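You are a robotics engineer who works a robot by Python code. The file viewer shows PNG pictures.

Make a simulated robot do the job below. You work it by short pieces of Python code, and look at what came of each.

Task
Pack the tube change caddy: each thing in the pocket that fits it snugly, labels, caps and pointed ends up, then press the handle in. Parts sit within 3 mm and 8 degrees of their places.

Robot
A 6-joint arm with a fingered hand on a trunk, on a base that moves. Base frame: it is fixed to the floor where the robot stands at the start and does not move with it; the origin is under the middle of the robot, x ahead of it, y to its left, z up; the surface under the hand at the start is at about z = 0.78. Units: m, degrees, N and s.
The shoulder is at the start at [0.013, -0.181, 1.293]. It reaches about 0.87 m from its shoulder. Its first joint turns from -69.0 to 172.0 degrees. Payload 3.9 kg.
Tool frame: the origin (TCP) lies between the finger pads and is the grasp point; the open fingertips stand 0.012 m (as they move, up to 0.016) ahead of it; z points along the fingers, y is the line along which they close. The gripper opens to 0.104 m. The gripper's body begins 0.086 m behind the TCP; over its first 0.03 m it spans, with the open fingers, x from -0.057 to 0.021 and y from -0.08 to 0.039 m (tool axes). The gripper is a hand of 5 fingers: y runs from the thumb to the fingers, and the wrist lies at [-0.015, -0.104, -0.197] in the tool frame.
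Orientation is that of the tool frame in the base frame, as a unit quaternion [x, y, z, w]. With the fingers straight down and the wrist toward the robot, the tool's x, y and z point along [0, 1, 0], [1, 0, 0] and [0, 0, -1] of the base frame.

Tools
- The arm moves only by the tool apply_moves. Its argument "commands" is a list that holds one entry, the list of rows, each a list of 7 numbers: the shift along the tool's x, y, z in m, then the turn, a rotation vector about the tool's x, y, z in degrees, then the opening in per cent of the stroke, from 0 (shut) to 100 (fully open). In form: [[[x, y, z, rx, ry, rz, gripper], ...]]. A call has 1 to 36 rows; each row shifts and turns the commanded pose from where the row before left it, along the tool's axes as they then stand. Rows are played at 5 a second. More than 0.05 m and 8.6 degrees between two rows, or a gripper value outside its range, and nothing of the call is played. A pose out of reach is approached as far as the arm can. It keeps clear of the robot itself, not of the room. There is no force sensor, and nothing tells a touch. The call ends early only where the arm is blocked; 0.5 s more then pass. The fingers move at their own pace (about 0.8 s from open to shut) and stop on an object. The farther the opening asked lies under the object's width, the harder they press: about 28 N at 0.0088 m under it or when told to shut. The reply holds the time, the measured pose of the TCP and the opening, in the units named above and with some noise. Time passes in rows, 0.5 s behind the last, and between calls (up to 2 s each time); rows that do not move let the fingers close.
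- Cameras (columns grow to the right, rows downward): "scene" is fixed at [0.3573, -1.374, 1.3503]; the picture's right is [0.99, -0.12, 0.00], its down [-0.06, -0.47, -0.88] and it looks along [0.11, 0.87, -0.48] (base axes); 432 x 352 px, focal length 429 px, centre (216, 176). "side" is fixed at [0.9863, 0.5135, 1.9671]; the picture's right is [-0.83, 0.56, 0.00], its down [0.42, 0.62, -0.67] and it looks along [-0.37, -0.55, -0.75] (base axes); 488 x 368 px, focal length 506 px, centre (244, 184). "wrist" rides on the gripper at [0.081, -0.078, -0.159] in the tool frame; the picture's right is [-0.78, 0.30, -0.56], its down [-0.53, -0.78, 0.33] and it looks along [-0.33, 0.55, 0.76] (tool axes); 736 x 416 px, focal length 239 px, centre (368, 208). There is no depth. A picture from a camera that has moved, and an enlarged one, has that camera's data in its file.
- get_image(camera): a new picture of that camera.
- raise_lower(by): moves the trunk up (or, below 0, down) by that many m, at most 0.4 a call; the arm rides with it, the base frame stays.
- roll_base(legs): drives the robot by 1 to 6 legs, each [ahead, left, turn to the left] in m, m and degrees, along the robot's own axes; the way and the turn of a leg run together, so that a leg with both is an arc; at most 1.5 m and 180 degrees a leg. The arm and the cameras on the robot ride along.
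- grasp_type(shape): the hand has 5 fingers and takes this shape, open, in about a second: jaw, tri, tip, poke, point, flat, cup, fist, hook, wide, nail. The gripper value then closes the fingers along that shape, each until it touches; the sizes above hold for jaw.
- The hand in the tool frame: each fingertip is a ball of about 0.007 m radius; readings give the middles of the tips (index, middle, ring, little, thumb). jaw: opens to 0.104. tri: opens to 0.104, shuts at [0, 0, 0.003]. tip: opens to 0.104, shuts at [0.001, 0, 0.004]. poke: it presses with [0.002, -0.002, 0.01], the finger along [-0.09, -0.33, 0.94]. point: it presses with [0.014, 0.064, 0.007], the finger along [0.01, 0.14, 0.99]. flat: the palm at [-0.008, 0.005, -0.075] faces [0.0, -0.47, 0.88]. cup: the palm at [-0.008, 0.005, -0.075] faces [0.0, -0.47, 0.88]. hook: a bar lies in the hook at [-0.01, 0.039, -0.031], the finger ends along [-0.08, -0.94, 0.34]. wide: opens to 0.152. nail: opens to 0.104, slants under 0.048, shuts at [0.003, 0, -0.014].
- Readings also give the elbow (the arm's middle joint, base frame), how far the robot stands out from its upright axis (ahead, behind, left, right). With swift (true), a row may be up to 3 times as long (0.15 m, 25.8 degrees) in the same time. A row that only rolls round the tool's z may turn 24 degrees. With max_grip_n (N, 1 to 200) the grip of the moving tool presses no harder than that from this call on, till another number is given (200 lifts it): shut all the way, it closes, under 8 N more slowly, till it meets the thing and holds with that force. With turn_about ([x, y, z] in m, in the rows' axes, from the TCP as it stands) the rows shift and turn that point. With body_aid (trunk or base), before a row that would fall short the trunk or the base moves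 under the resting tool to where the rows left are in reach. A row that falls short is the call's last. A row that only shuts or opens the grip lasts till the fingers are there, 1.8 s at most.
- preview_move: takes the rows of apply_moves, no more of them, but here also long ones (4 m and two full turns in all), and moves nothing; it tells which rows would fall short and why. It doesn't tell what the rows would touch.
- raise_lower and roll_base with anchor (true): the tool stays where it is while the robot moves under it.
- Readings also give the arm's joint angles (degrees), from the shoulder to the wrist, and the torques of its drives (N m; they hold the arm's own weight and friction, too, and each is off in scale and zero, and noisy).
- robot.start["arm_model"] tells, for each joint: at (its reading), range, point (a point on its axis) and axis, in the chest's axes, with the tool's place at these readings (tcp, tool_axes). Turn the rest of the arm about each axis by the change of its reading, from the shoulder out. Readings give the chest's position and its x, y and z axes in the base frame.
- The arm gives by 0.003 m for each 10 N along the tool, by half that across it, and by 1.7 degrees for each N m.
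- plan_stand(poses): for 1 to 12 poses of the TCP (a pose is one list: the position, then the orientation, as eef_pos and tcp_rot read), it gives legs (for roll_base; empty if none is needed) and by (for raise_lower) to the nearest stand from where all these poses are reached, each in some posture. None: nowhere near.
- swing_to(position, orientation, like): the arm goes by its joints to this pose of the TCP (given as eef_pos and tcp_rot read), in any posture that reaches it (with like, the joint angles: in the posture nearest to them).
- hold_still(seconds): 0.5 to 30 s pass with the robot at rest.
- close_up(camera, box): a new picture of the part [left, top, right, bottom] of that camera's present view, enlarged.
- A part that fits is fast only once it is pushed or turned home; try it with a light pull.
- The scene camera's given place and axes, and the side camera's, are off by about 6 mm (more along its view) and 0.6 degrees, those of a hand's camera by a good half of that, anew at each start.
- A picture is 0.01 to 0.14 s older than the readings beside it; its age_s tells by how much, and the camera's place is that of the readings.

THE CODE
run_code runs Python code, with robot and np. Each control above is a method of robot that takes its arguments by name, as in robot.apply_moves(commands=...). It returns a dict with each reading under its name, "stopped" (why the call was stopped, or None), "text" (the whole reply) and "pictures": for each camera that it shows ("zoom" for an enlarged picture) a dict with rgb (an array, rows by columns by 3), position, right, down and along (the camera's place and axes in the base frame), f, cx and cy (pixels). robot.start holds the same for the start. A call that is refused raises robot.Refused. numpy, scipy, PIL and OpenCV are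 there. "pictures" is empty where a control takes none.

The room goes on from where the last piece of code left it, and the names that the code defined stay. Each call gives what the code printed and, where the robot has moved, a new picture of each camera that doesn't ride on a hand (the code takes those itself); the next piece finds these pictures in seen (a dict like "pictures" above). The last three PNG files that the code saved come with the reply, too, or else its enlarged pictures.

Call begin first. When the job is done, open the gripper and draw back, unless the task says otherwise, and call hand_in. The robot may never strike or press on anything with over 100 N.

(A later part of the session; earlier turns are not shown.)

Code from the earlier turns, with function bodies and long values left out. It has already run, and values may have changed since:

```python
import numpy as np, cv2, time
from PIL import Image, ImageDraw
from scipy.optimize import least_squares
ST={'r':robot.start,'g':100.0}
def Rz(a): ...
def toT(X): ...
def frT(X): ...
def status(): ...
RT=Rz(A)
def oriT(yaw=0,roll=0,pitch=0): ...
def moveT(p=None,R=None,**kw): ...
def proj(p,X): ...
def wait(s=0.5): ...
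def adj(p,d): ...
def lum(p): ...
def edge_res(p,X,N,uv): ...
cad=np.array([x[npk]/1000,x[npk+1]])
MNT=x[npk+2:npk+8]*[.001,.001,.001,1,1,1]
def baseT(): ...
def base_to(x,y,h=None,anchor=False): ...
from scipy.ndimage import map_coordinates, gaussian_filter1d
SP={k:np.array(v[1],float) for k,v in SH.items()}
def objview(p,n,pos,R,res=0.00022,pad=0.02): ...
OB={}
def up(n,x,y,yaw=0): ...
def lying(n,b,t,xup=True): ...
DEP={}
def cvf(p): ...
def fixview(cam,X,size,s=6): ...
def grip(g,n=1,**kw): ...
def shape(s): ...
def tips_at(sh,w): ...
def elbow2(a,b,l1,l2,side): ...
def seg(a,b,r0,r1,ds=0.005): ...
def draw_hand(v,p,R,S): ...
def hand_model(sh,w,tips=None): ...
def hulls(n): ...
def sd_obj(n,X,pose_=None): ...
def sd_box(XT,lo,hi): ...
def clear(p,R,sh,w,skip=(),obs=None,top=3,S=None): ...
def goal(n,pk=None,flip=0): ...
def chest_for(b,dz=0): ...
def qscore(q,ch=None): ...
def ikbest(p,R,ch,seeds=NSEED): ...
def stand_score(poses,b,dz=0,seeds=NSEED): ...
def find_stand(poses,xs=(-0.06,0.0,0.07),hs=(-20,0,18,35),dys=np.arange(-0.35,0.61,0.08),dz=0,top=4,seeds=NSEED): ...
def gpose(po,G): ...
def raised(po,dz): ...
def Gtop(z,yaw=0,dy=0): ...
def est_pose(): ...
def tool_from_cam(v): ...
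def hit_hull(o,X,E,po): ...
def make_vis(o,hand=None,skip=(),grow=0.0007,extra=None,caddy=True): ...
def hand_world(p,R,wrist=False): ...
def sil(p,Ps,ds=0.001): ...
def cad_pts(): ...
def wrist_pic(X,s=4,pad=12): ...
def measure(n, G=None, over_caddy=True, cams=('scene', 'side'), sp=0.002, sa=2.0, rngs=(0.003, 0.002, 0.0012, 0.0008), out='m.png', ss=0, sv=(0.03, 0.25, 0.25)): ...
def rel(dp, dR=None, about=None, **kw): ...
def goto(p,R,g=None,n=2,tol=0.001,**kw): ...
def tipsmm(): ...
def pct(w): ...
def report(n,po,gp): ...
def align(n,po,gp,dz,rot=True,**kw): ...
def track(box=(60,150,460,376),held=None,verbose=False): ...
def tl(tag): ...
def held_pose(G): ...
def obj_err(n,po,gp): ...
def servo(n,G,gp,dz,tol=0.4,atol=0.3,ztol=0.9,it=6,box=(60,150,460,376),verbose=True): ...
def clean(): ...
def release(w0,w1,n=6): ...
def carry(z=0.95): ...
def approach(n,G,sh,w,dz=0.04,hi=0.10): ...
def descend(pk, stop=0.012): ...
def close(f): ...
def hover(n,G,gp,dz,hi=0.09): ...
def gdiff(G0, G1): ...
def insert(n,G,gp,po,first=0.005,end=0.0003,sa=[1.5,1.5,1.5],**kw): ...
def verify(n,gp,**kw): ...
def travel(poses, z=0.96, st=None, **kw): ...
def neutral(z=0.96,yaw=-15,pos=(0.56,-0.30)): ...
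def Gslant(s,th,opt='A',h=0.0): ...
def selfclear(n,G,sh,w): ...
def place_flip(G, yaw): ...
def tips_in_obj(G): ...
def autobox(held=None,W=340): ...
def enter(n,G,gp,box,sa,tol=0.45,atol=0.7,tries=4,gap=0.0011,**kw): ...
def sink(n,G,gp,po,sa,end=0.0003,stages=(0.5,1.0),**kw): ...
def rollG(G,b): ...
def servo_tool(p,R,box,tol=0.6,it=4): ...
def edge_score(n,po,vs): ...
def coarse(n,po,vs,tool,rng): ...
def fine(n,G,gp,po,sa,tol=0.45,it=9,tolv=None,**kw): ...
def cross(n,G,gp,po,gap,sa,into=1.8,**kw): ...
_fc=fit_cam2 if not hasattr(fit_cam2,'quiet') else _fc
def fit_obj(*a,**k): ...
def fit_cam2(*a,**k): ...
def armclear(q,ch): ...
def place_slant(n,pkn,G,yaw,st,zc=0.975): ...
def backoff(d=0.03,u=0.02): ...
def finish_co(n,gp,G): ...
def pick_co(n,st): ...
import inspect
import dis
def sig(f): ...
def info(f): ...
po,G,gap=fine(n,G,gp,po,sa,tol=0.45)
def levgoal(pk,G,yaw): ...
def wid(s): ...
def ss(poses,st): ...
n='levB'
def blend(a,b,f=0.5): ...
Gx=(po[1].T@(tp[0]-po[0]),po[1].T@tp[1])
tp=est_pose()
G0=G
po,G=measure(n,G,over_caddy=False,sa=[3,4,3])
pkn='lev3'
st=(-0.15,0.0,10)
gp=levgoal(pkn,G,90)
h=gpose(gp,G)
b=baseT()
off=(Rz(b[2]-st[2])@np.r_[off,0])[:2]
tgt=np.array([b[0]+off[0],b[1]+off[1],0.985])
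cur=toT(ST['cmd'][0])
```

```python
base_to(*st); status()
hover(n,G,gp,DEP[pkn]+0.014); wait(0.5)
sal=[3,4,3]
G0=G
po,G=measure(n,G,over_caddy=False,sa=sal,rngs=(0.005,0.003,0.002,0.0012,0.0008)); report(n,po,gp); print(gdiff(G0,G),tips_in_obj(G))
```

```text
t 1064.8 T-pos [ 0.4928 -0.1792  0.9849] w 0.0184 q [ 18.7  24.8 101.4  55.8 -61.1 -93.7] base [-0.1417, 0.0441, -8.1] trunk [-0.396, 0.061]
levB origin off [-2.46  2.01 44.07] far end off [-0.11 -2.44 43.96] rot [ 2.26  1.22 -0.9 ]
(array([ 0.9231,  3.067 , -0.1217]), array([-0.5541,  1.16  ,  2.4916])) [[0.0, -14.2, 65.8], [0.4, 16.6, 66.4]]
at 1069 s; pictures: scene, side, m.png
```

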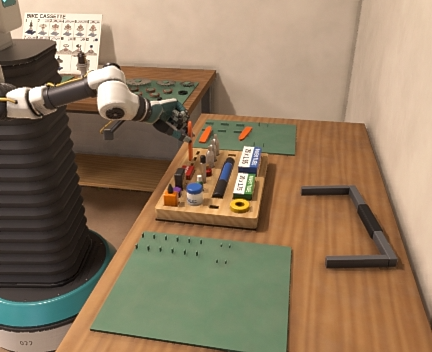

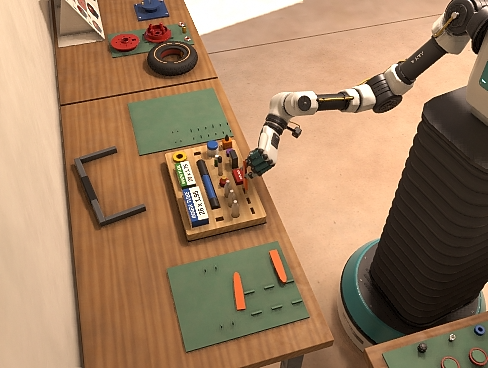

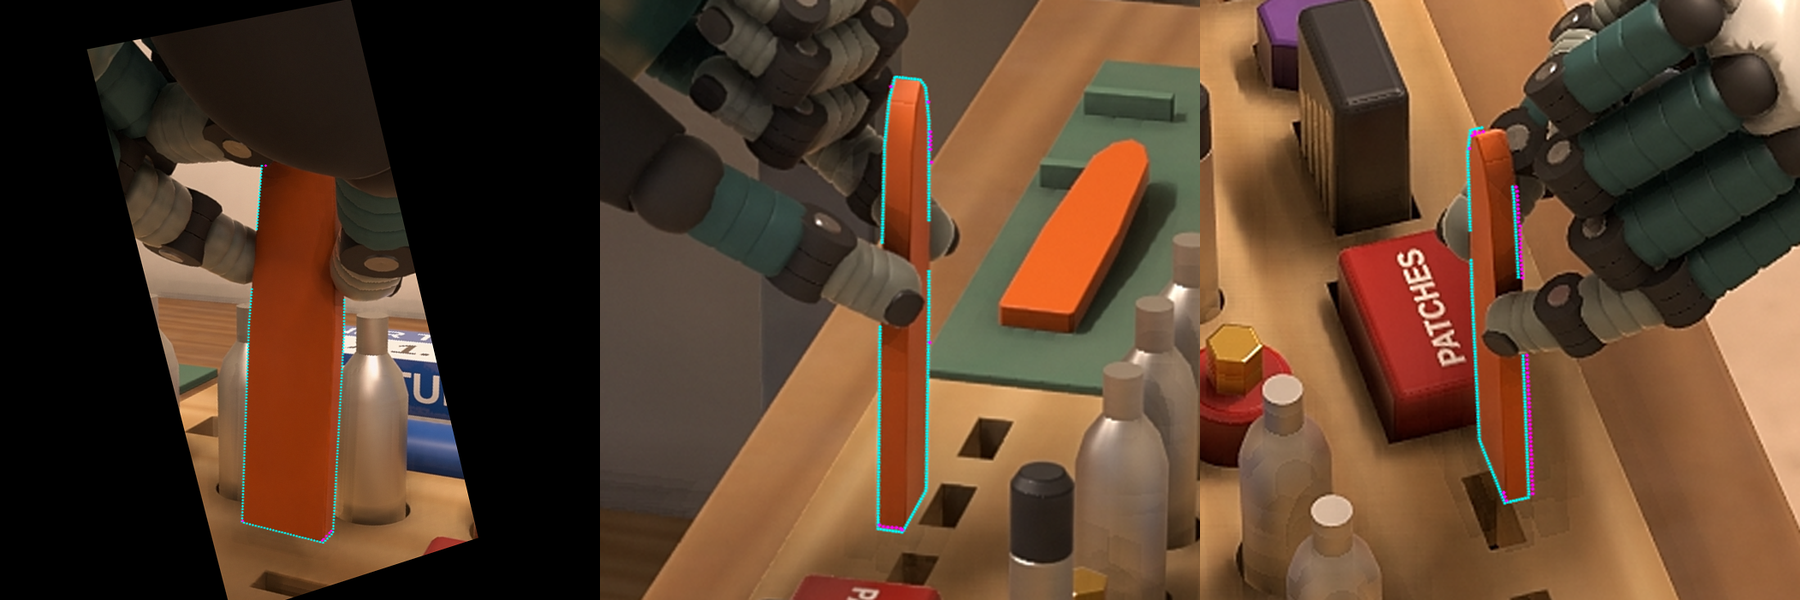

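```python
kw=dict(over_caddy=False)
align(n,po,gp,DEP[pkn]+0.009,rot=True); wait(0.5)
po,G=measure(n,G,sa=sal,**kw); report(n,po,gp)
align(n,po,gp,DEP[pkn]+0.004,rot=True); wait(0.5)
po,G=measure(n,G,sa=sal,**kw); report(n,po,gp)
po,G,gap=fine(n,G,gp,po,[2,2,2],tol=0.5,**kw)
print(gap)
```

```text
levB origin off [-0.09  1.45 38.  ] far end off [ 0.13  0.47 38.  ] rot [ 0.5   0.12 -0.08]
levB origin off [ 0.97 -0.89 30.11] far end off [ 0.98 -0.7  30.11] rot [-0.1   0.01  0.88]
  fine [ 0.97 -0.89] gap 2.11 [-0.1   0.01  0.88] w 0.018
  fine [0.15 0.52] gap 4.04 [-0.06 -0.34  0.2 ] w 0.018
  fine [ 0.51 -4.4 ] gap 2.81 [-4.18 -0.73 -0.1 ] w 0.0182
  fine [-0.82  3.4 ] gap 2.48 [ 2.52  0.53 -1.12] w 0.0182
  fine [0.33 2.1 ] gap 4.50 [ 0.16  0.2  -0.22] w 0.0182
  fine [-0.39 -2.04] gap 2.42 [ 0.15  0.23 -0.19] w 0.0182
  fine [0.12 0.76] gap 4.25 [ 0.11  0.2  -0.23] w 0.0182
  fine [-0.04  1.17] gap 3.42 [ 0.1   0.22 -0.17] w 0.0182
  fine [ 1.32 -1.  ] gap 0.60 [0.15 0.03 0.67] w 0.0169
Traceback (most recent call last):
  File "code123", line 6, in <module>
    po,G,gap=fine(n,G,gp,po,[2,2,2],tol=0.5,**kw)
             ~~~~^^^^^^^^^^^^^^^^^^^^^^^^^^^^^^^^
Short: not aligned
at 1081 s; pictures: scene, side, m.png
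```

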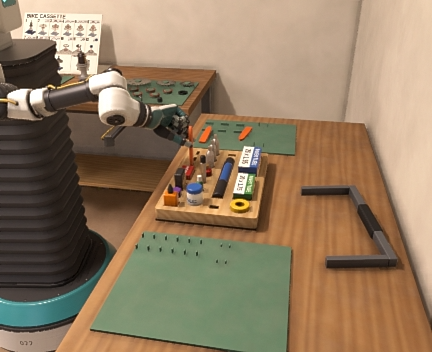

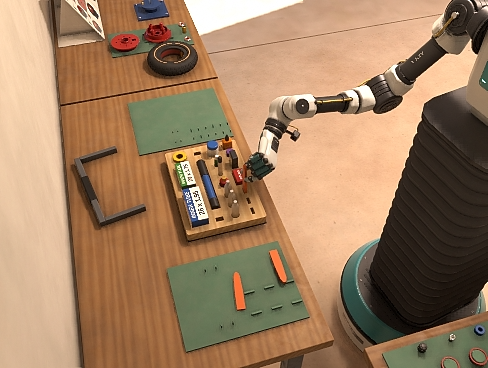

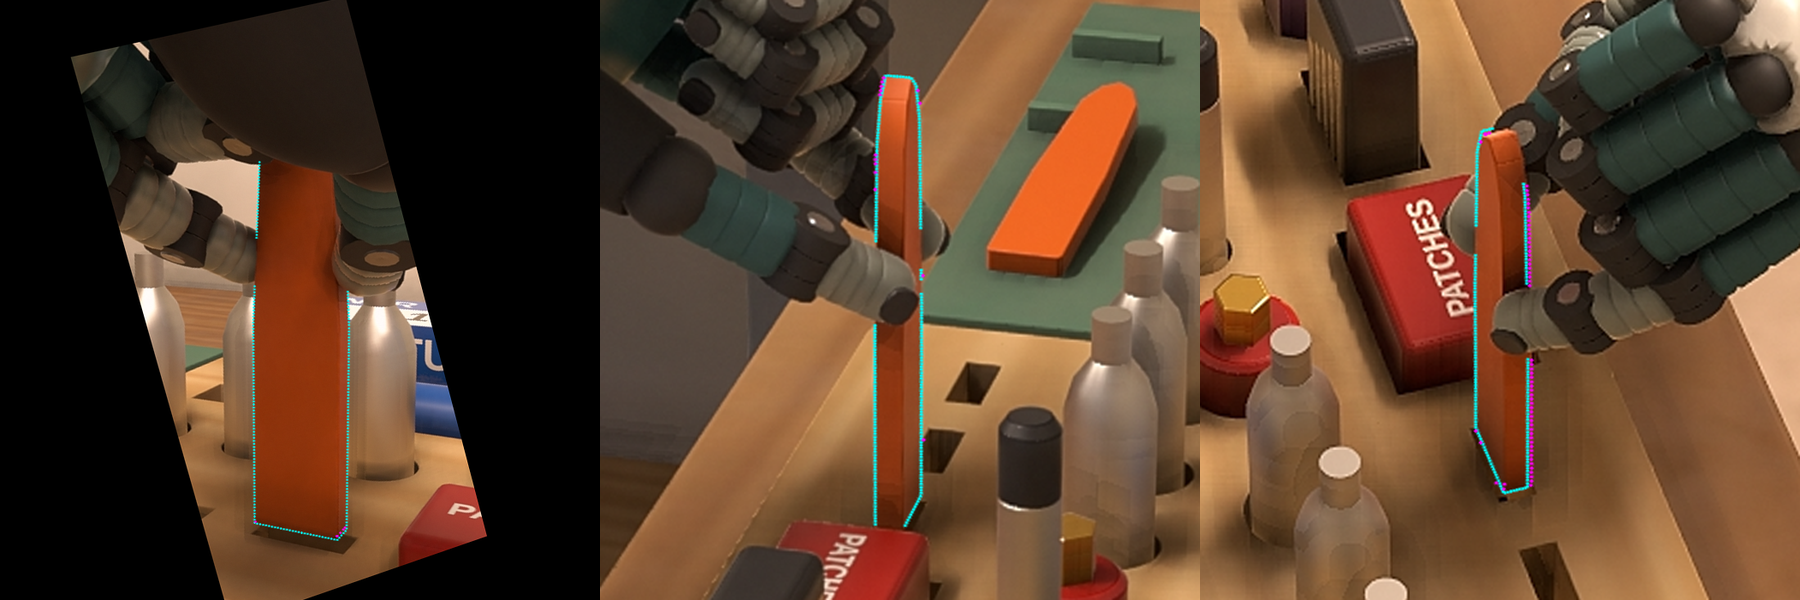

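```python
rel([0,0,0.002],check=False)
import types
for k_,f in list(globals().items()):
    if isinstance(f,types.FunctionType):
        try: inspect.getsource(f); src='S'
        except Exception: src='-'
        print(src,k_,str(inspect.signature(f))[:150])
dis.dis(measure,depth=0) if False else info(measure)
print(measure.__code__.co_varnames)
```

```text
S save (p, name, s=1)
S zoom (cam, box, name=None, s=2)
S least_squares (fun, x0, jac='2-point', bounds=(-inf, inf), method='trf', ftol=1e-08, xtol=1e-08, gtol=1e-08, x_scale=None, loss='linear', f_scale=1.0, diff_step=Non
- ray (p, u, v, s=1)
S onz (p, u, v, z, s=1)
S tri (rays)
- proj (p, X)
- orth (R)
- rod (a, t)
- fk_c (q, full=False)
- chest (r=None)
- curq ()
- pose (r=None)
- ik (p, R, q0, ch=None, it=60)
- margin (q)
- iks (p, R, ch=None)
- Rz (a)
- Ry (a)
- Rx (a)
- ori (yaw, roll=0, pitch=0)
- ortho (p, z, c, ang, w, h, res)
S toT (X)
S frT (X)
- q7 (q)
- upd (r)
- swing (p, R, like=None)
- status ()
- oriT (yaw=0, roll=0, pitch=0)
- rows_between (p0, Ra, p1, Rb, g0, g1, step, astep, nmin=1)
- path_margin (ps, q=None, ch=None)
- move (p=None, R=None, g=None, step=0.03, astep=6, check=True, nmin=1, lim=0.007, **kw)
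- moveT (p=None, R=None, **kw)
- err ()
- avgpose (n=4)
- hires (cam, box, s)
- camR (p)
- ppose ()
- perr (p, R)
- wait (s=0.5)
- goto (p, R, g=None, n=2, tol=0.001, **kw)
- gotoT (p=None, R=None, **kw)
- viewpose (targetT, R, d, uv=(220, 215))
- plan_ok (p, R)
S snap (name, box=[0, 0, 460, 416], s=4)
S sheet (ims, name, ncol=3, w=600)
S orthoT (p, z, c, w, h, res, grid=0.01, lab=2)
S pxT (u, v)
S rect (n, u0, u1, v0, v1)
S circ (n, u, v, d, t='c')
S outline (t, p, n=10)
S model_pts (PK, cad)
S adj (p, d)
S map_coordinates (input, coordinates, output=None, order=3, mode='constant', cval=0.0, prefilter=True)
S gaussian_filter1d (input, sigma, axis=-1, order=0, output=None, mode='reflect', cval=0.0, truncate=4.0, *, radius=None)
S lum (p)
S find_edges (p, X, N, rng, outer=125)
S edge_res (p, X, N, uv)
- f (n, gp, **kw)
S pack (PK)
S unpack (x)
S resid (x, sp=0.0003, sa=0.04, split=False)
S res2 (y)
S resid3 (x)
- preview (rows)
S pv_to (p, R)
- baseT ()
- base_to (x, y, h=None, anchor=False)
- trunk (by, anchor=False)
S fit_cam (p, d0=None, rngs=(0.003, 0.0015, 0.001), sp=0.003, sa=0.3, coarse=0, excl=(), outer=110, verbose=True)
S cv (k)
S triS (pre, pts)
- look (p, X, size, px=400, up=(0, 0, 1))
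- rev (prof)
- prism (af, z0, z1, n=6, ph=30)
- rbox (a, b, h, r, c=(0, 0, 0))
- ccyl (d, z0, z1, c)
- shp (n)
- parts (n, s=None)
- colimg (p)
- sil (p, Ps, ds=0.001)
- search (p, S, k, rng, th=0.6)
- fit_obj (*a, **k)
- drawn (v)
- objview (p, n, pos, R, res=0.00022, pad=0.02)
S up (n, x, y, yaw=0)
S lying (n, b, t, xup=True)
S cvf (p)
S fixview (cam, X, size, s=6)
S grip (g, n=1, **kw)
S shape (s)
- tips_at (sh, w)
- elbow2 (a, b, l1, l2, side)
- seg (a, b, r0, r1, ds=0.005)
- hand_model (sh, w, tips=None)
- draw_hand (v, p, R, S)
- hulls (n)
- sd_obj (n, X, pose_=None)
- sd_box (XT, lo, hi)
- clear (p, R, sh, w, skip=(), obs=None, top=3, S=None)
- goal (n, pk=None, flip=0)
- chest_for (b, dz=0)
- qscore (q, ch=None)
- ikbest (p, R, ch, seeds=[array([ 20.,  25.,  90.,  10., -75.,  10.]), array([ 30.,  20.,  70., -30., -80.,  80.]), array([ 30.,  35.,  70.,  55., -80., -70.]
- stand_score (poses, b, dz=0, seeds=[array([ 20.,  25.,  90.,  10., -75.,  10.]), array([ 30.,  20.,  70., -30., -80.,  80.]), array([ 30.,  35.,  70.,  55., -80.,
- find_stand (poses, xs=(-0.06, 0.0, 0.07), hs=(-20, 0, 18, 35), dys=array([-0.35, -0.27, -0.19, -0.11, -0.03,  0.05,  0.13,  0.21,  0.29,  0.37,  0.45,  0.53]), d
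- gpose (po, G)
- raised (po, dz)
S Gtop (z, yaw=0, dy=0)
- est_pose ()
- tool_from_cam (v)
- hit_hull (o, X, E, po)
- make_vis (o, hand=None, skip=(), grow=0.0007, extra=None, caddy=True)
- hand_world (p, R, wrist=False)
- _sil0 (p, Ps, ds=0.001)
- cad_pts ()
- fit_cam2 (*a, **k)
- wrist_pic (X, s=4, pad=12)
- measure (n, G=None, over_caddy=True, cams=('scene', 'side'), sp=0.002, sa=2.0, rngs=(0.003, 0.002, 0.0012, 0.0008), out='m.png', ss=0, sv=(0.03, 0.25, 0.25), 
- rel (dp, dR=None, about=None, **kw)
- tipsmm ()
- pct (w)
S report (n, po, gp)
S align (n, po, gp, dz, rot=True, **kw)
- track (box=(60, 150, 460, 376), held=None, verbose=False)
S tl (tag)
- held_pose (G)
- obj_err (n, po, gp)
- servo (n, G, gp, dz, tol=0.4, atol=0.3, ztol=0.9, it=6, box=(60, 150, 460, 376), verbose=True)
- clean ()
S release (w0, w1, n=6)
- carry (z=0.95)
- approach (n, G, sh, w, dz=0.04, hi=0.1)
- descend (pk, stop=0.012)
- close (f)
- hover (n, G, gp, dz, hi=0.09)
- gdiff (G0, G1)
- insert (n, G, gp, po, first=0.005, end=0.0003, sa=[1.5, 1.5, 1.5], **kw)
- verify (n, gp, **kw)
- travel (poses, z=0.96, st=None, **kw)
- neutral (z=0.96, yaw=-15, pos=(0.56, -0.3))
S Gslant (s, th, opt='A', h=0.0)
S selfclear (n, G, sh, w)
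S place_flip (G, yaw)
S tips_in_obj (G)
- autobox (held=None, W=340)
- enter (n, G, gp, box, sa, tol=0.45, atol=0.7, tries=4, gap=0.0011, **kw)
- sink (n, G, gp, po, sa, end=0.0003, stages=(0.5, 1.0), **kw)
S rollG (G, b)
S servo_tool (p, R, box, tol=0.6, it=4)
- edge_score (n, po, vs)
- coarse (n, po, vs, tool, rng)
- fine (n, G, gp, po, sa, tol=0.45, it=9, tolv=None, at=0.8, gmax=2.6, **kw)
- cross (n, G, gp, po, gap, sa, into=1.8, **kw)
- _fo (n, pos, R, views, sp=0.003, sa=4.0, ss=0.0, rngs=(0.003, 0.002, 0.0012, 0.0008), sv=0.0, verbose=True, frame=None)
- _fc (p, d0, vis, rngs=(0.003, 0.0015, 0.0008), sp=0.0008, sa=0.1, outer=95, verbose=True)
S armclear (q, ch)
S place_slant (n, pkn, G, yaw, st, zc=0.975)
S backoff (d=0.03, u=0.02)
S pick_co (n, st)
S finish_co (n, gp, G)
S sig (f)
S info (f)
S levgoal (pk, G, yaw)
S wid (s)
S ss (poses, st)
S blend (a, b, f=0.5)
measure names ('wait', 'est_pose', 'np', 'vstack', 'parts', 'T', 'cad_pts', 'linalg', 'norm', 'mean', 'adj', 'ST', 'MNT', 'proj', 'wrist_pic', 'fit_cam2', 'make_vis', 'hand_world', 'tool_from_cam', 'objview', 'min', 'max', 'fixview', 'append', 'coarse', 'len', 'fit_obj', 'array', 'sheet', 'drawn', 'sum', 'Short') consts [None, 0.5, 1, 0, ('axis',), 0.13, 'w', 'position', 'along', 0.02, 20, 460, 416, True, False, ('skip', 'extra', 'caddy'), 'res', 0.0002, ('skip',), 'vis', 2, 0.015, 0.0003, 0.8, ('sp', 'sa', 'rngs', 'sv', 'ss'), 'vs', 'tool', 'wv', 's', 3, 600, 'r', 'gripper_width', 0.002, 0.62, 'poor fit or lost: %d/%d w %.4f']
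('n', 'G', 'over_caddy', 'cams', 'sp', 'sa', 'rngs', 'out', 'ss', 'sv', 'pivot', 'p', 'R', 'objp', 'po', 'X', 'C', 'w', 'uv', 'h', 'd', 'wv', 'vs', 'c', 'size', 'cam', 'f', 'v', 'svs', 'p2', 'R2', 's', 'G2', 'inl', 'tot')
at 1082 s; pictures: scene, side
```

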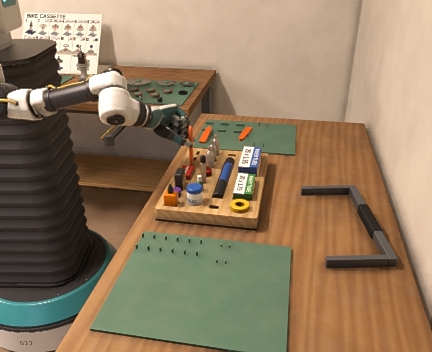

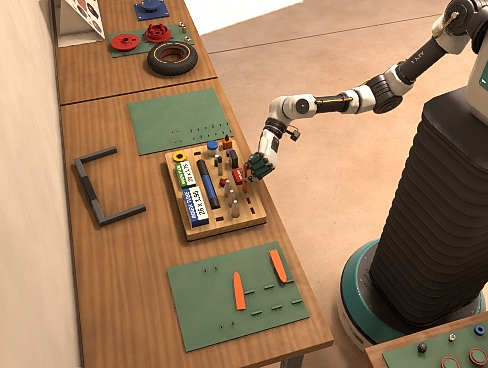

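```python
def showdis(f,maxn=400):
    out=[]
    for i in dis.get_instructions(f):
        if i.opname in('RESUME','PRECALL','PUSH_NULL','CACHE','COPY','POP_TOP'): continue
        a=i.argrepr
        out.append(('' if i.opname.startswith('LOAD') else i.opname.lower()[:9]+':')+a.replace('NULL + ','').replace(' + NULL|self','').replace(' + NULL',''))
    print(f.__name__,' '.join(out)[:maxn*20])
showdis(wrist_pic); showdis(measure); showdis(fit_cam2); showdis(_fc); showdis(cad_pts)
```

```text
wrist_pic ppose call: adj ST 'w' binary_su: MNT call: store_fas:w, X w 'position' binary_su: binary_op:- w 'along' binary_su: binary_op:@ 0.02 compare_o:> store_fas:ahead proj w, X ahead binary_su: call: store_fas:uv np maximum uv min 0 call: pad binary_op:- 0 call: unpack_se: store_fas:l, t np minimum uv max 0 call: pad binary_op:+ 736 416 build_lis: call: unpack_se: store_fas:r, b hires 'wrist' int l call: int t call: int np ceil r call: call: int np ceil b call: call: build_lis: s call: store_fas:h lum h call: h return_va:
measure make_cell:n make_cell:G wait 0.5 call: est_pose call: unpack_se: store_fas:p, R G n build_tup: <code object objp at 0x7fb64a2a5fb0, file "<string>", line 59> make_func: set_funct:closure store_fas:objp objp p, R call: store_fas:po np vstack parts n call: call: po 1 binary_su: T binary_op:@ po 0 binary_su: binary_op:+ store_fas:X over_caddy to_bool: extended_: pop_jump_:to L1 cad_pts call: 0 binary_su: store_fas:C C np linalg norm C X mean 0 call: binary_op:- 1 ('axis',) call_kw: 0.13 compare_o:< binary_su: store_fas:C adj ST 'w' binary_su: MNT call: store_fas:w proj w C call: store_fas:uv C C w 'position' binary_su: binary_op:- w 'along' binary_su: binary_op:@ 0.02 compare_o:> uv None None build_sli: 0 build_tup: binary_su: 20 compare_o:> binary_op:&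 uv None None build_sli: 0 build_tup: binary_su: 460 compare_o:< binary_op:& uv None None build_sli: 1 build_tup: binary_su: 20 compare_o:> binary_op:& uv None None build_sli: 1 build_tup: binary_su: 416 compare_o:< binary_op:& binary_su: store_fas:C wrist_pic np vstack X C build_lis: call: call: store_fas:h fit_cam2 h MNT make_vis adj h MNT call: 'position' binary_su: hand_world p, R True call: n build_lis: n po build_map: False ('skip', 'extra', 'caddy') call_kw: call: store_fas:d adj h d call: store_fas:wv tool_from_cam wv call: unpack_se: store_fas:p, R objp p, R call: store_fas:po jump_forw:to L2 wrist_pic X call: store_fas:h adj h MNT call: store_fas:wv tool_from_cam wv call: unpack_se: store_fas:p, R objp p, R call: store_fas:po objview wv n build_lis: po list_exte: call_intr:INTRINSIC_LIST_TO_TUPLE 'res' 0.0002 build_map: call_func: build_lis: store_fas:vs make_vis wv 'position' binary_su: hand_world p, R True call: n build_lis: ('skip',) call_kw: vs 0 binary_su: 'vis' store_sub: np vstack parts n call: call: po 1 binary_su: T binary_op:@ po 0 binary_su: binary_op:+ store_fas:X, X min 0 call: X max 0 call: binary_op:+ 2 binary_op:/ store_fas:c 2 np linalg norm X c binary_op:- 1 ('axis',) call_kw: max call: binary_op:* 0.015 binary_op:+ store_fas:size cams get_iter: for_iter:to L4 store_fas:cam fixview cam c size call: store_fas:f objview f n build_lis: po list_exte: call_intr:INTRINSIC_LIST_TO_TUPLE 'res' 0.0003 build_map: call_func: store_fas:v make_vis f 'position' binary_su: hand_world p, R call: n build_lis: ('skip',) call_kw: v 'vis' store_sub: vs append v call: jump_back:to L3 end_for: pivot to_bool: pop_jump_:to L5 coarse n po vs p, R build_tup: pivot call: store_fas:po over_caddy to_bool: pop_jump_:to L6 sv 0 binary_su: jump_forw:to L7 0.5 build_lis: over_caddy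 to_bool: pop_jump_:to L8 sv 1 binary_su: jump_forw:to L9 0.8 build_lis: len cams call: binary_op:* binary_op:+ store_fas:svs fit_obj n build_lis: po list_exte: vs list_appe: call_intr:INTRINSIC_LIST_TO_TUPLE sp, sa rngs np array svs call: ss ('sp', 'sa', 'rngs', 'sv', 'ss') build_con: call_func: unpack_se: store_fas:p2 store_fas:R2 store_fas:s vs ST 'vs' store_sub: p, R build_tup: ST 'tool' store_sub: wv ST 'wv' store_sub: s ST 's' store_sub: out to_bool: pop_jump_:to L12 sheet vs get_iter: v swap: build_lis: swap: get_iter: for_iter:to L11 store_fas:v drawn v call: list_appe: jump_back:to L10 end_for: swap: store_fas:v out 3 600 call: R2 T p p2 binary_op:- binary_op:@ R2 T R binary_op:@ build_tup: store_fas:G2 sum <code object <genexpr> at 0x7fb64a2a68b0, file "<string>", line 81> make_func: vs get_iter: call: call: store_fas:inl sum <code object <genexpr> at 0x7fb64a7ad130, file "<string>", line 81> make_func: vs get_iter: call: call: store_fas:tot G pop_jump_:to L14 ST 'r' binary_su: 'gripper_width' binary_su: 0.002 compare_o:bool(<) pop_jump_:to L13 inl 0.62 tot binary_op:* compare_o:bool(<) pop_jump_:to L14 Short 'poor fit or lost: %d/%d w %.4f' inl tot ST 'r' binary_su: 'gripper_width' binary_su: build_tup: binary_op:% call: raise_var: p2 R2 build_tup: G2 build_tup: return_va: swap: swap: store_fas:v reraise:
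fit_cam2 k setdefault 'verbose' ST get 'quiet' call: to_bool: unary_not: call: _fc a build_map: k dict_merg: call_func: return_va:
fit_cam2 make_cell:p make_cell:d0 make_cell:sp make_cell:sa make_cell:N make_cell:X make_cell:c make_cell:ok make_cell:uv cad_pts call: unpack_se: store_der:X store_der:N store_fas:ids, vis X call: vis X N 0.003 binary_op:* binary_op:+ call: binary_op:& store_fas:k X k binary_su: store_der:X N k binary_su: store_der:N np array d0 float call: store_der:d0 d0 copy call: store_fas:d lum p call: rngs get_iter: for_iter:to L5 store_fas:rng find_edges adj p d call: X N rng, outer call: unpack_se: store_der:uv store_der:ok ok sum call: 15 compare_o:bool(<) pop_jump_:to L2 print '  cam fit: too few edges' call: d0 swap: return_va: rng, rngs -1 binary_su: compare_o:bool(==) pop_jump_:to L3 0.08 jump_forw:to L4 0.25 store_der:c N X c d0 ok p sa sp uv build_tup: <code object f at 0x7fb64af9fa30, file "<string>", line 45> make_func: set_funct:closure store_fas:f least_squares f, d 0.001 build_lis: 3 binary_op:* 0.1 build_lis: 3 binary_op:* binary_op:+ ('x_scale',) call_kw: x store_fas:d jump_back:to L1 end_for: np abs edge_res adj p d call: X ok binary_su: N ok binary_su: uv ok binary_su: call: call: 1000 binary_op:* store_fas:e verbose to_bool: pop_jump_:to L6 print '  cam fit %d/%d med %.3f' e 0.25 compare_o:< sum call: ok sum call: np median e call: build_tup: binary_op:% np round d d0 binary_op:- build_lis: (1000, 1000, 1000, 1, 1, 1) list_exte: binary_op:* 2 call: call: d return_va:
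cad_pts model_pts PK cad call: unpack_se: store_fas:X, N store_fas:ids, X N, ids build_tup: return_va:
at 1082 s; pictures: none, as the robot has not moved
```

```python
print(MNT)
def slotpts(names):
    X,N,ids=cad_pts(); ids=np.array(ids); k=np.isin(ids,names); return X[k],N[k]
X,N,ids=cad_pts(); print(sorted(set(map(str,ids))))
Xs,Ns=slotpts(['lev1','lev2','lev3'])
wait(0.5)
h_=wrist_pic(np.vstack([Xs,Xs+[0,0,0.03]]),s=6); wv=adj(h_,MNT)
im=np.ascontiguousarray(np.asarray(h_['rgb'])).copy()
for u,v in proj(wv,Xs): cv2.circle(im,(int(round(u)),int(round(v))),1,(0,255,255),-1)
Image.fromarray(im).resize((im.shape[1]*2,im.shape[0]*2)).save('w.png'); print(im.shape,toT(wv['position']))
```

```text
[-0.0006  0.0007  0.0039  0.1432 -0.3608  0.2209]
['co1', 'co2', 'co3', 'gauge', 'glue', 'hex', 'infl', 'lev1', 'lev2', 'lev3', 'multi', 'oil', 'patch', 'pump', 'sockL', 'sockR', 'talc', 'tape', 'tubeL', 'tubeS']
(738, 612, 3) [ 0.326  -0.2569  0.9086]
at 1082 s; pictures: scene, side, w.png
```

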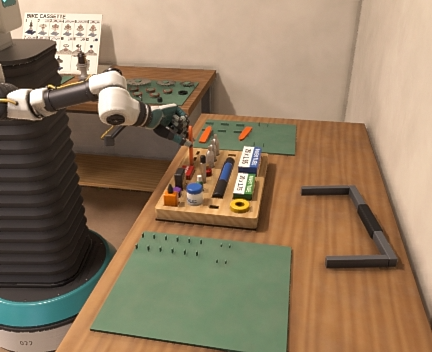

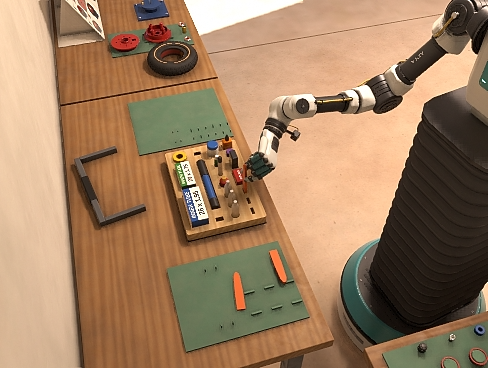

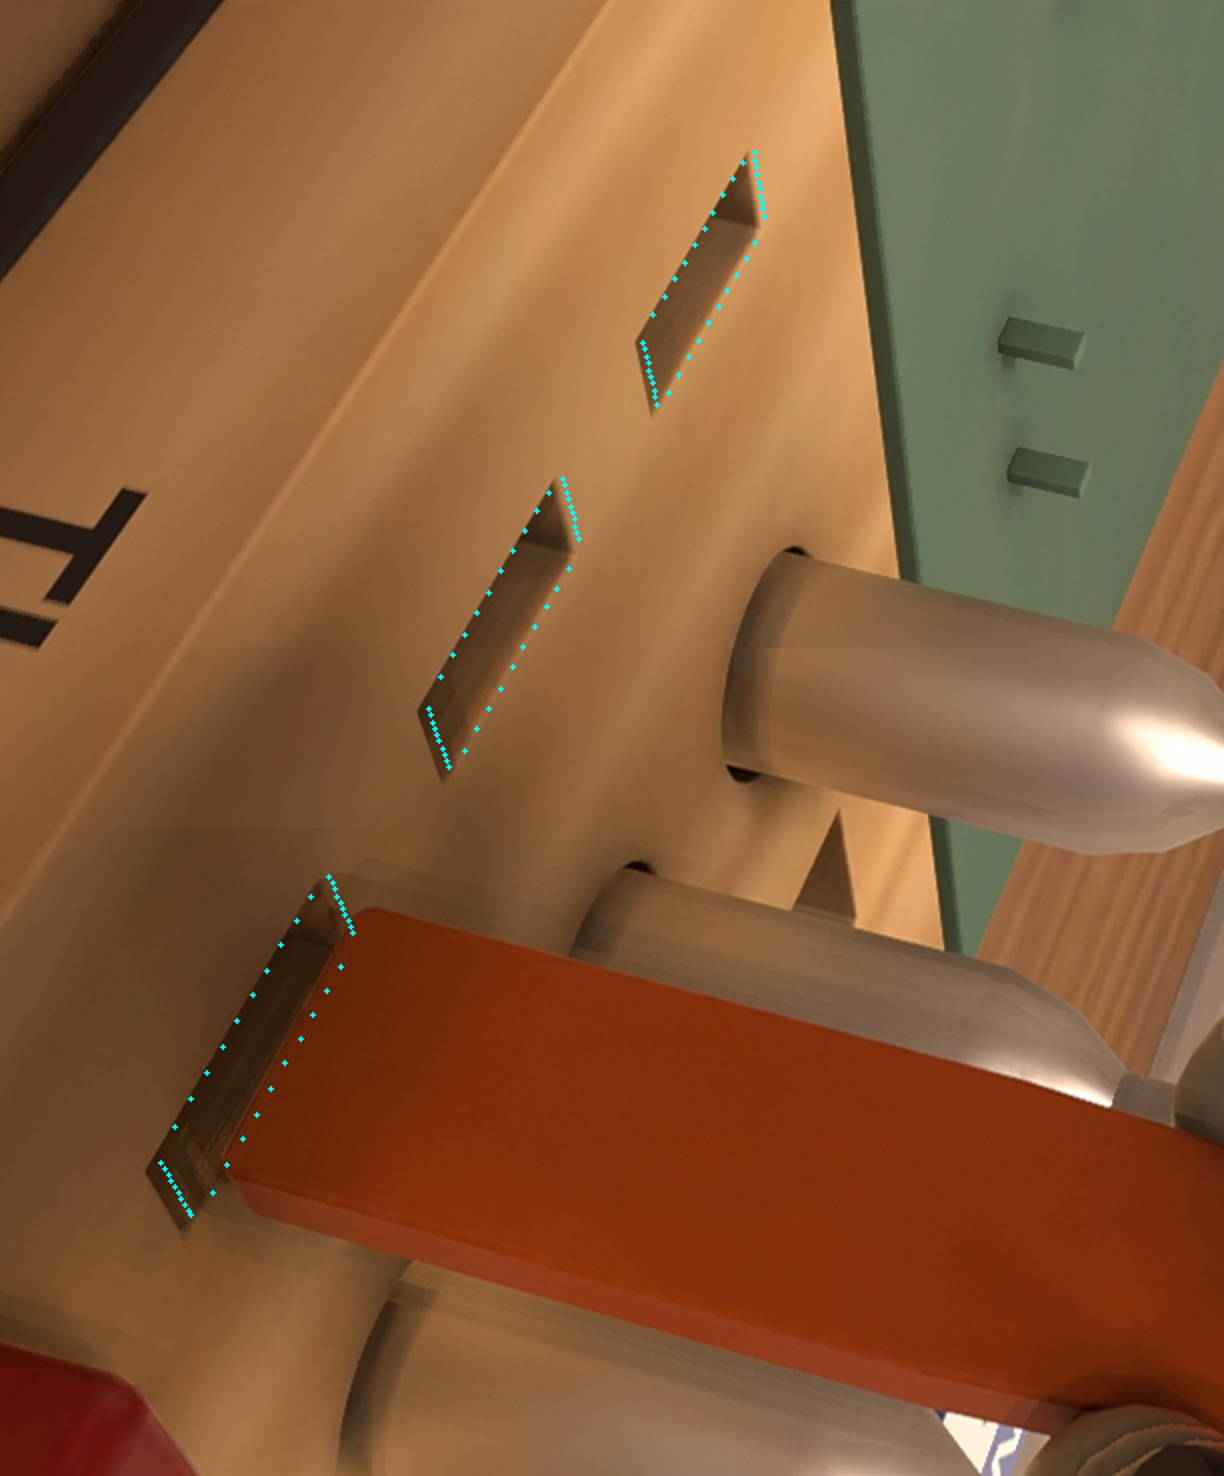

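```python
fit_cam2_old=fit_cam2
SLOTS=['lev1','lev2','lev3']
def edges_log(p,X,N,rng,th=0.05):
    L=np.log(lum(p)+8); ts=np.arange(-rng,rng+1e-9,0.00005)
    uv=proj(p,(X[:,None,:]+ts[None,:,None]*N[:,None,:]).reshape(-1,3)).reshape(len(X),len(ts),2)
    ok=(uv[...,0].min(1)>3)&(uv[...,1].min(1)>3)&(uv[...,0].max(1)<L.shape[1]-4)&(uv[...,1].max(1)<L.shape[0]-4)
    I=map_coordinates(lum(p),[uv[...,1],uv[...,0]],order=1,mode='nearest')
    Gd=gaussian_filter1d(I,3.0,axis=1,order=1,mode='nearest'); out=np.zeros((len(X),2))
    for i in range(len(X)):
        if not ok[i]: continue
        g=Gd[i]; j=int(np.argmax(g))
        a=I[i,max(0,j-10)]; b=I[i,min(len(ts)-1,j+10)]
        if j<2 or j>len(ts)-3 or (b-a)/(b+8)<th: ok[i]=False; continue
        dj=0.5*(g[j-1]-g[j+1])/(g[j-1]-2*g[j]+g[j+1]-1e-12); out[i]=uv[i,j]+dj*(uv[i,j+1]-uv[i,j-1])/2
    return out,ok
def fit_cam_slots(p,d0,vis,sp=0.0009,sa=0.12,**k):
    X,N=slotpts(SLOTS); kk=vis(X)&vis(X+N*0.002)&vis(X-N*0.001); X=X[kk];N=N[kk]
    d0=np.array(d0,float); d=d0.copy(); lum(p)
    for rng,c in [(0.003,0.3),(0.0016,0.2),(0.001,0.1)]:
        uv,ok=edges_log(adj(p,d),X,N,rng)
        if ok.sum()<15: print('  few slot edges'); return d0
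        def f(x):
            r=edge_res(adj(p,x),X[ok],N[ok],uv[ok])*1000/c
            r=np.sign(r)*np.sqrt(np.log1p(r*r))
            return np.r_[r,(x[:3]-d0[:3])/sp,(x[3:]-d0[3:])/sa]
        d=least_squares(f,d,x_scale=[.001]*3+[.1]*3).x
    e=np.abs(edge_res(adj(p,d),X[ok],N[ok],uv[ok]))*1000
    ST['camfit']=(int((e<0.25).sum()),int(ok.sum()),round(float(np.median(e)),3),np.round((d-d0)*[1000,1000,1000,1,1,1],2).tolist())
    return d
fit_cam2=fit_cam_slots
for i in range(5):
    po,G=measure(n,G,sa=[2,2,2],sv=(0.05,0.3,0.3)); report(n,po,gp); print(ST['camfit'],toT(ST['tool'][0])*1000)
```

```text
levB origin off [ 0.4   1.32 31.18] far end off [ 0.53  1.2  31.18] rot [0.06 0.06 0.69]
(95, 106, 0.055, [-0.37, -1.03, 1.04, -0.04, 0.19, -0.15]) [ 497.1966 -174.1285  887.9549]
levB origin off [ 0.36  1.32 31.25] far end off [ 0.43  1.09 31.25] rot [0.12 0.04 0.65]
(89, 105, 0.054, [-0.4, -0.86, 1.01, 0.01, 0.19, -0.13]) [ 497.2001 -174.1541  888.0041]
levB origin off [ 0.38  1.36 31.2 ] far end off [ 0.51  1.21 31.2 ] rot [0.08 0.07 0.69]
(89, 104, 0.056, [-0.28, -0.97, 1.0, -0.01, 0.18, -0.14]) [ 497.1599 -174.1164  887.9945]
levB origin off [ 0.33  1.36 31.25] far end off [ 0.4   1.08 31.25] rot [0.14 0.04 0.65]
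(85, 104, 0.051, [-0.21, -0.79, 1.07, 0.03, 0.16, -0.1]) [ 497.2641 -174.0953  887.9646]
levB origin off [ 0.39  1.39 31.19] far end off [ 0.54  1.17 31.19] rot [0.11 0.07 0.7 ]
(88, 104, 0.049, [-0.2, -0.81, 1.06, 0.03, 0.15, -0.11]) [ 497.2491 -174.0996  887.9756]
at 1085 s; pictures: scene, side, m.png
```

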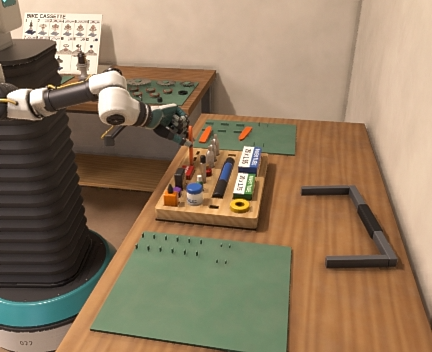

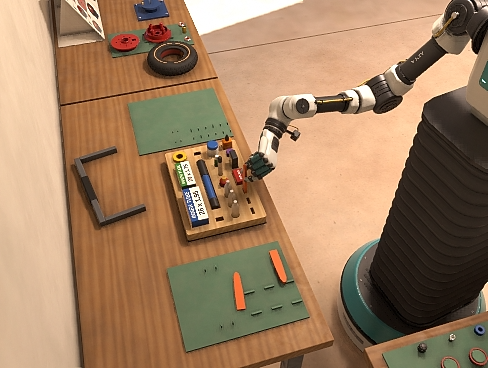

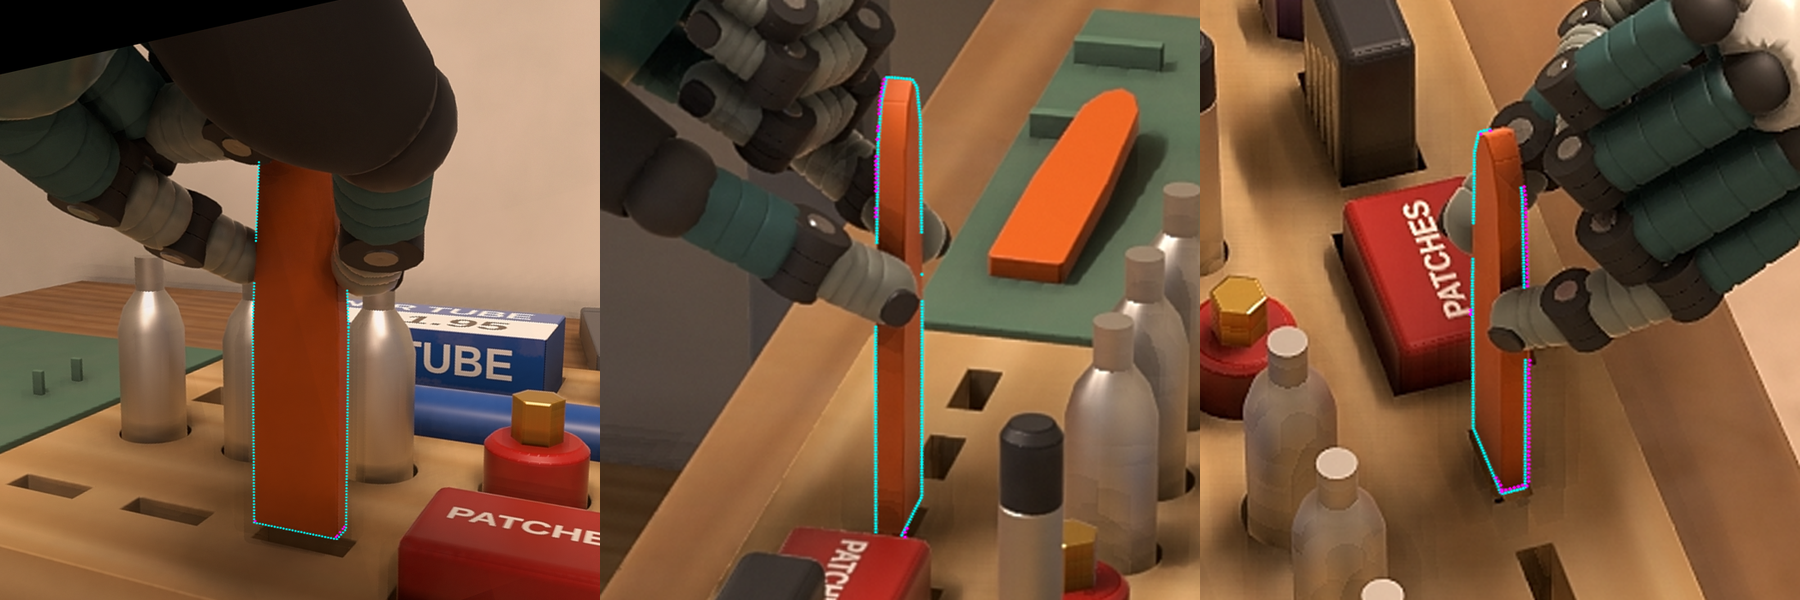

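```python
print(ST['s'])
s0=SP['lev'].copy()
vs=ST['vs']
q=ST['quiet']; ST['quiet']=False
for t in [6.0,6.5,7.0,7.5]:
    SP['lev']=s0.copy(); SP['lev'][0]=t
    r=fit_obj(n,*po,vs,sp=0.002,sa=2,rngs=(0.002,0.0012,0.0008),sv=np.array([0.05,0.3,0.3]))
    print(t,toT(r[0]-gp[0])*1000)
SP['lev']=s0.copy()
r=fit_obj(n,*po,vs,sp=0.002,sa=2,rngs=(0.002,0.0012,0.0008),sv=np.array([0.05,0.3,0.3]),ss=1.0); print(r[2],toT(r[0]-gp[0])*1000)
ST['quiet']=q
```

```text
[  6.   22.  112.2  50.   17.1  98.4  10.  108.4]
levB d [ 0.  0. -0. -0.  0.  0.] sd [0.18 0.12 0.13 0.08 0.05 0.18] inl ['146/152', '160/187', '73/141']  [ 0.01  0.    0.32 -0.25  0.17  0.14]
6.0 [ 0.3942  1.3889 31.1924]
levB d [-0.02 -0.2   0.12  0.19 -0.02  1.15] sd [0.19 0.13 0.13 0.08 0.04 0.14] inl ['137/153', '184/187', '126/140']  [-0.    0.01  0.31 -0.22 -0.22  0.06]
6.5 [ 0.3886  1.4309 31.318 ]
levB d [-0.07 -0.37  0.28  0.42  0.03  2.2 ] sd [0.19 0.13 0.13 0.09 0.04 0.18] inl ['104/156', '183/188', '71/140']  [-0.01  0.01  0.22 -0.28 -0.45 -0.04]
7.0 [ 0.2705  1.5555 31.4794]
levB d [ 0.17 -0.45  0.3   0.07 -0.02  3.97] sd [0.19 0.13 0.13 0.08 0.04 0.16] inl ['102/159', '175/188', '68/129']  [ 0.01  0.01  0.4  -0.35  0.37  0.21]
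7.5 [ 0.569  1.017 31.49 ]
levB d [-0.36 -0.2   0.38  0.02 -0.03  1.32] sd [0.19 0.12 0.13 0.08 0.04 0.15] inl ['154/155', '182/184', '136/139'] ('s', array([  6.7,  21.5, 111.6,  49.6,  16.6,  98.2,   9.6, 107.8])) [ 0.   -0.   -0.04 -0.03  0.08  0.13]
[  6.6901  21.4718 111.5764  49.6435  16.639   98.1533   9.611  107.7825] [ 0.0588  1.2051 31.5718]
at 1085 s; pictures: none, as the robot has not moved
```

```python
SP['lev']=np.array(r[2])
try: hulls.cache_clear()
except Exception as e: print('no cache',e)
kw=dict(sv=(0.05,0.2,0.2))
po,G=measure(n,G,sa=[2,2,2],**kw); report(n,po,gp)
po,G,gap=fine(n,G,gp,po,[2,2,2],tol=0.5,**kw)
print(gap,ST['camfit'],tips_in_obj(G))
```

```text
no cache 'function' object has no attribute 'cache_clear'
levB origin off [ 0.08  1.18 31.57] far end off [ 0.17  0.98 31.57] rot [0.11 0.05 2.04]
  fine [0.08 1.18] gap 3.57 [0.11 0.05 2.04] w 0.0169
  fine [-0.87 -0.7 ] gap 4.54 [0.16 0.11 0.01] w 0.0169
  fine [-0.36  0.56] gap 2.78 [0.17 0.09 0.03] w 0.0169
  fine [-0.66  0.29] gap 1.55 [0.04 0.12 0.23] w 0.0169
  fine [ 0.39 -0.55] gap 1.69 [0.08 0.08 0.03] w 0.0169
  fine [ 0.15 -0.71] gap 0.76 [0.04 0.09 0.08] w 0.0169
  fine [-0.06 -0.77] gap 1.83 [0.03 0.1  0.16] w 0.0169
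  few slot edges
  fine [-0.51  0.42] gap 1.77 [0.22 0.12 0.21] w 0.0169
  fine [-0.42 -0.74] gap 1.07 [0.13 0.1  0.2 ] w 0.0169
Traceback (most recent call last):
  File "code129", line 6, in <module>
    po,G,gap=fine(n,G,gp,po,[2,2,2],tol=0.5,**kw)
             ~~~~^^^^^^^^^^^^^^^^^^^^^^^^^^^^^^^^
Short: not aligned
at 1094 s; pictures: scene, side, m.png
```

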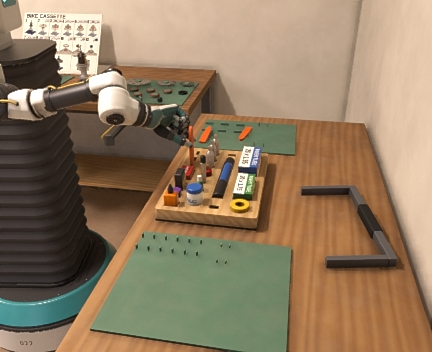

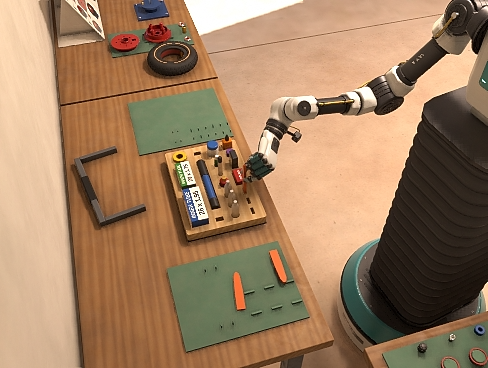

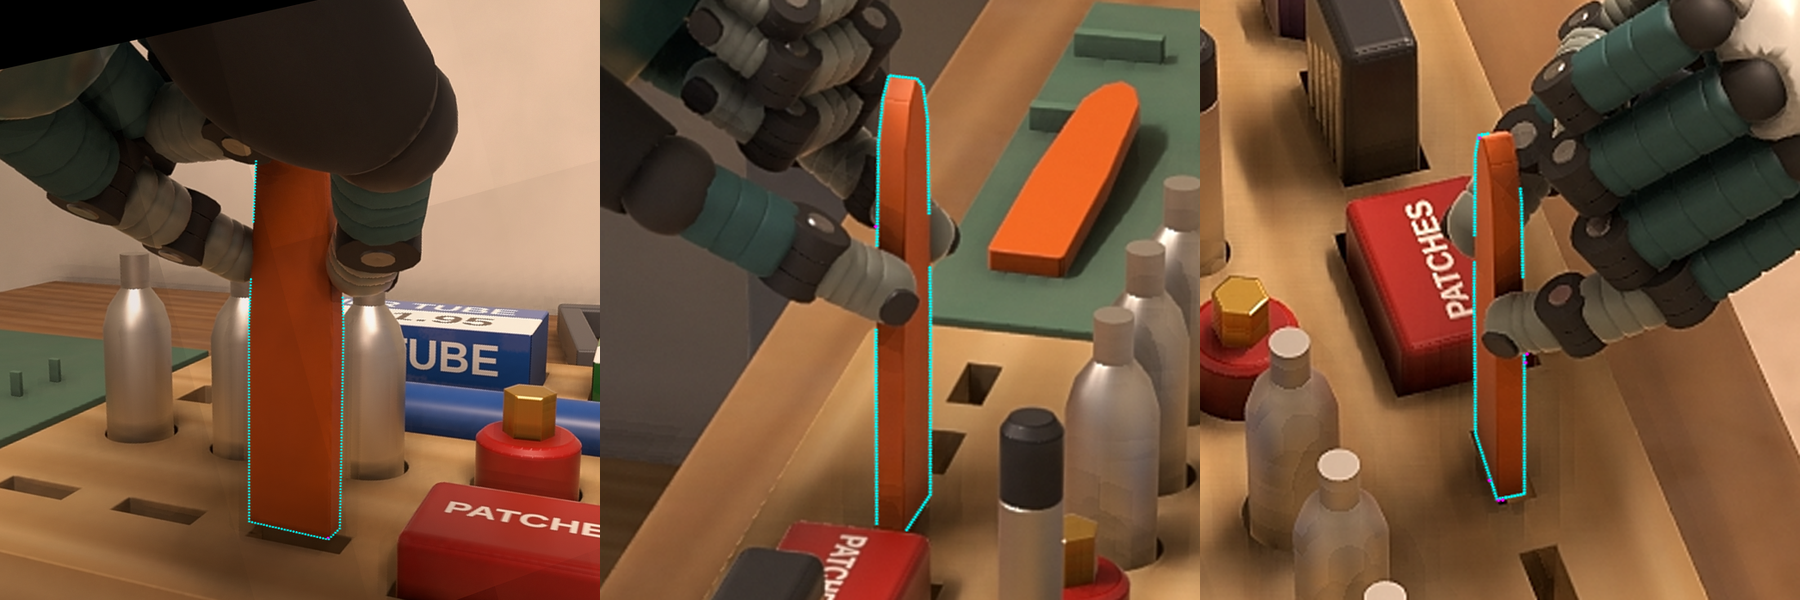

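```python
po,G=measure(n,G,sa=[2,2,2],**kw); report(n,po,gp); gap=(po[0][2]-cad[0])*1000
rel(frT([0.0002,0.0004,-(gap+2.0)/1000]),step=0.002,check=False)
G0=G
po,G=measure(n,G,sa=[2,2,2],**kw); report(n,po,gp); print(gdiff(G0,G),tips_in_obj(G),ST['camfit'])
```

```text
levB origin off [ 1.12  1.87 30.26] far end off [ 1.26  0.76 30.25] rot [ 0.57  0.08 -3.04]
levB origin off [ 0.19  0.86 25.71] far end off [ 0.61  1.07 25.71] rot [-0.11  0.21 -2.67]
(array([ 0.1845, -1.8739, -1.2172]), array([ 0.2102,  0.1335, -0.7421])) [[-1.5, -14.7, 66.4], [-0.2, 16.2, 65.8]] (84, 105, 0.057, [0.19, -0.72, 0.04, 0.0, 0.26, -0.09])
at 1096 s; pictures: scene, side, m.png
```

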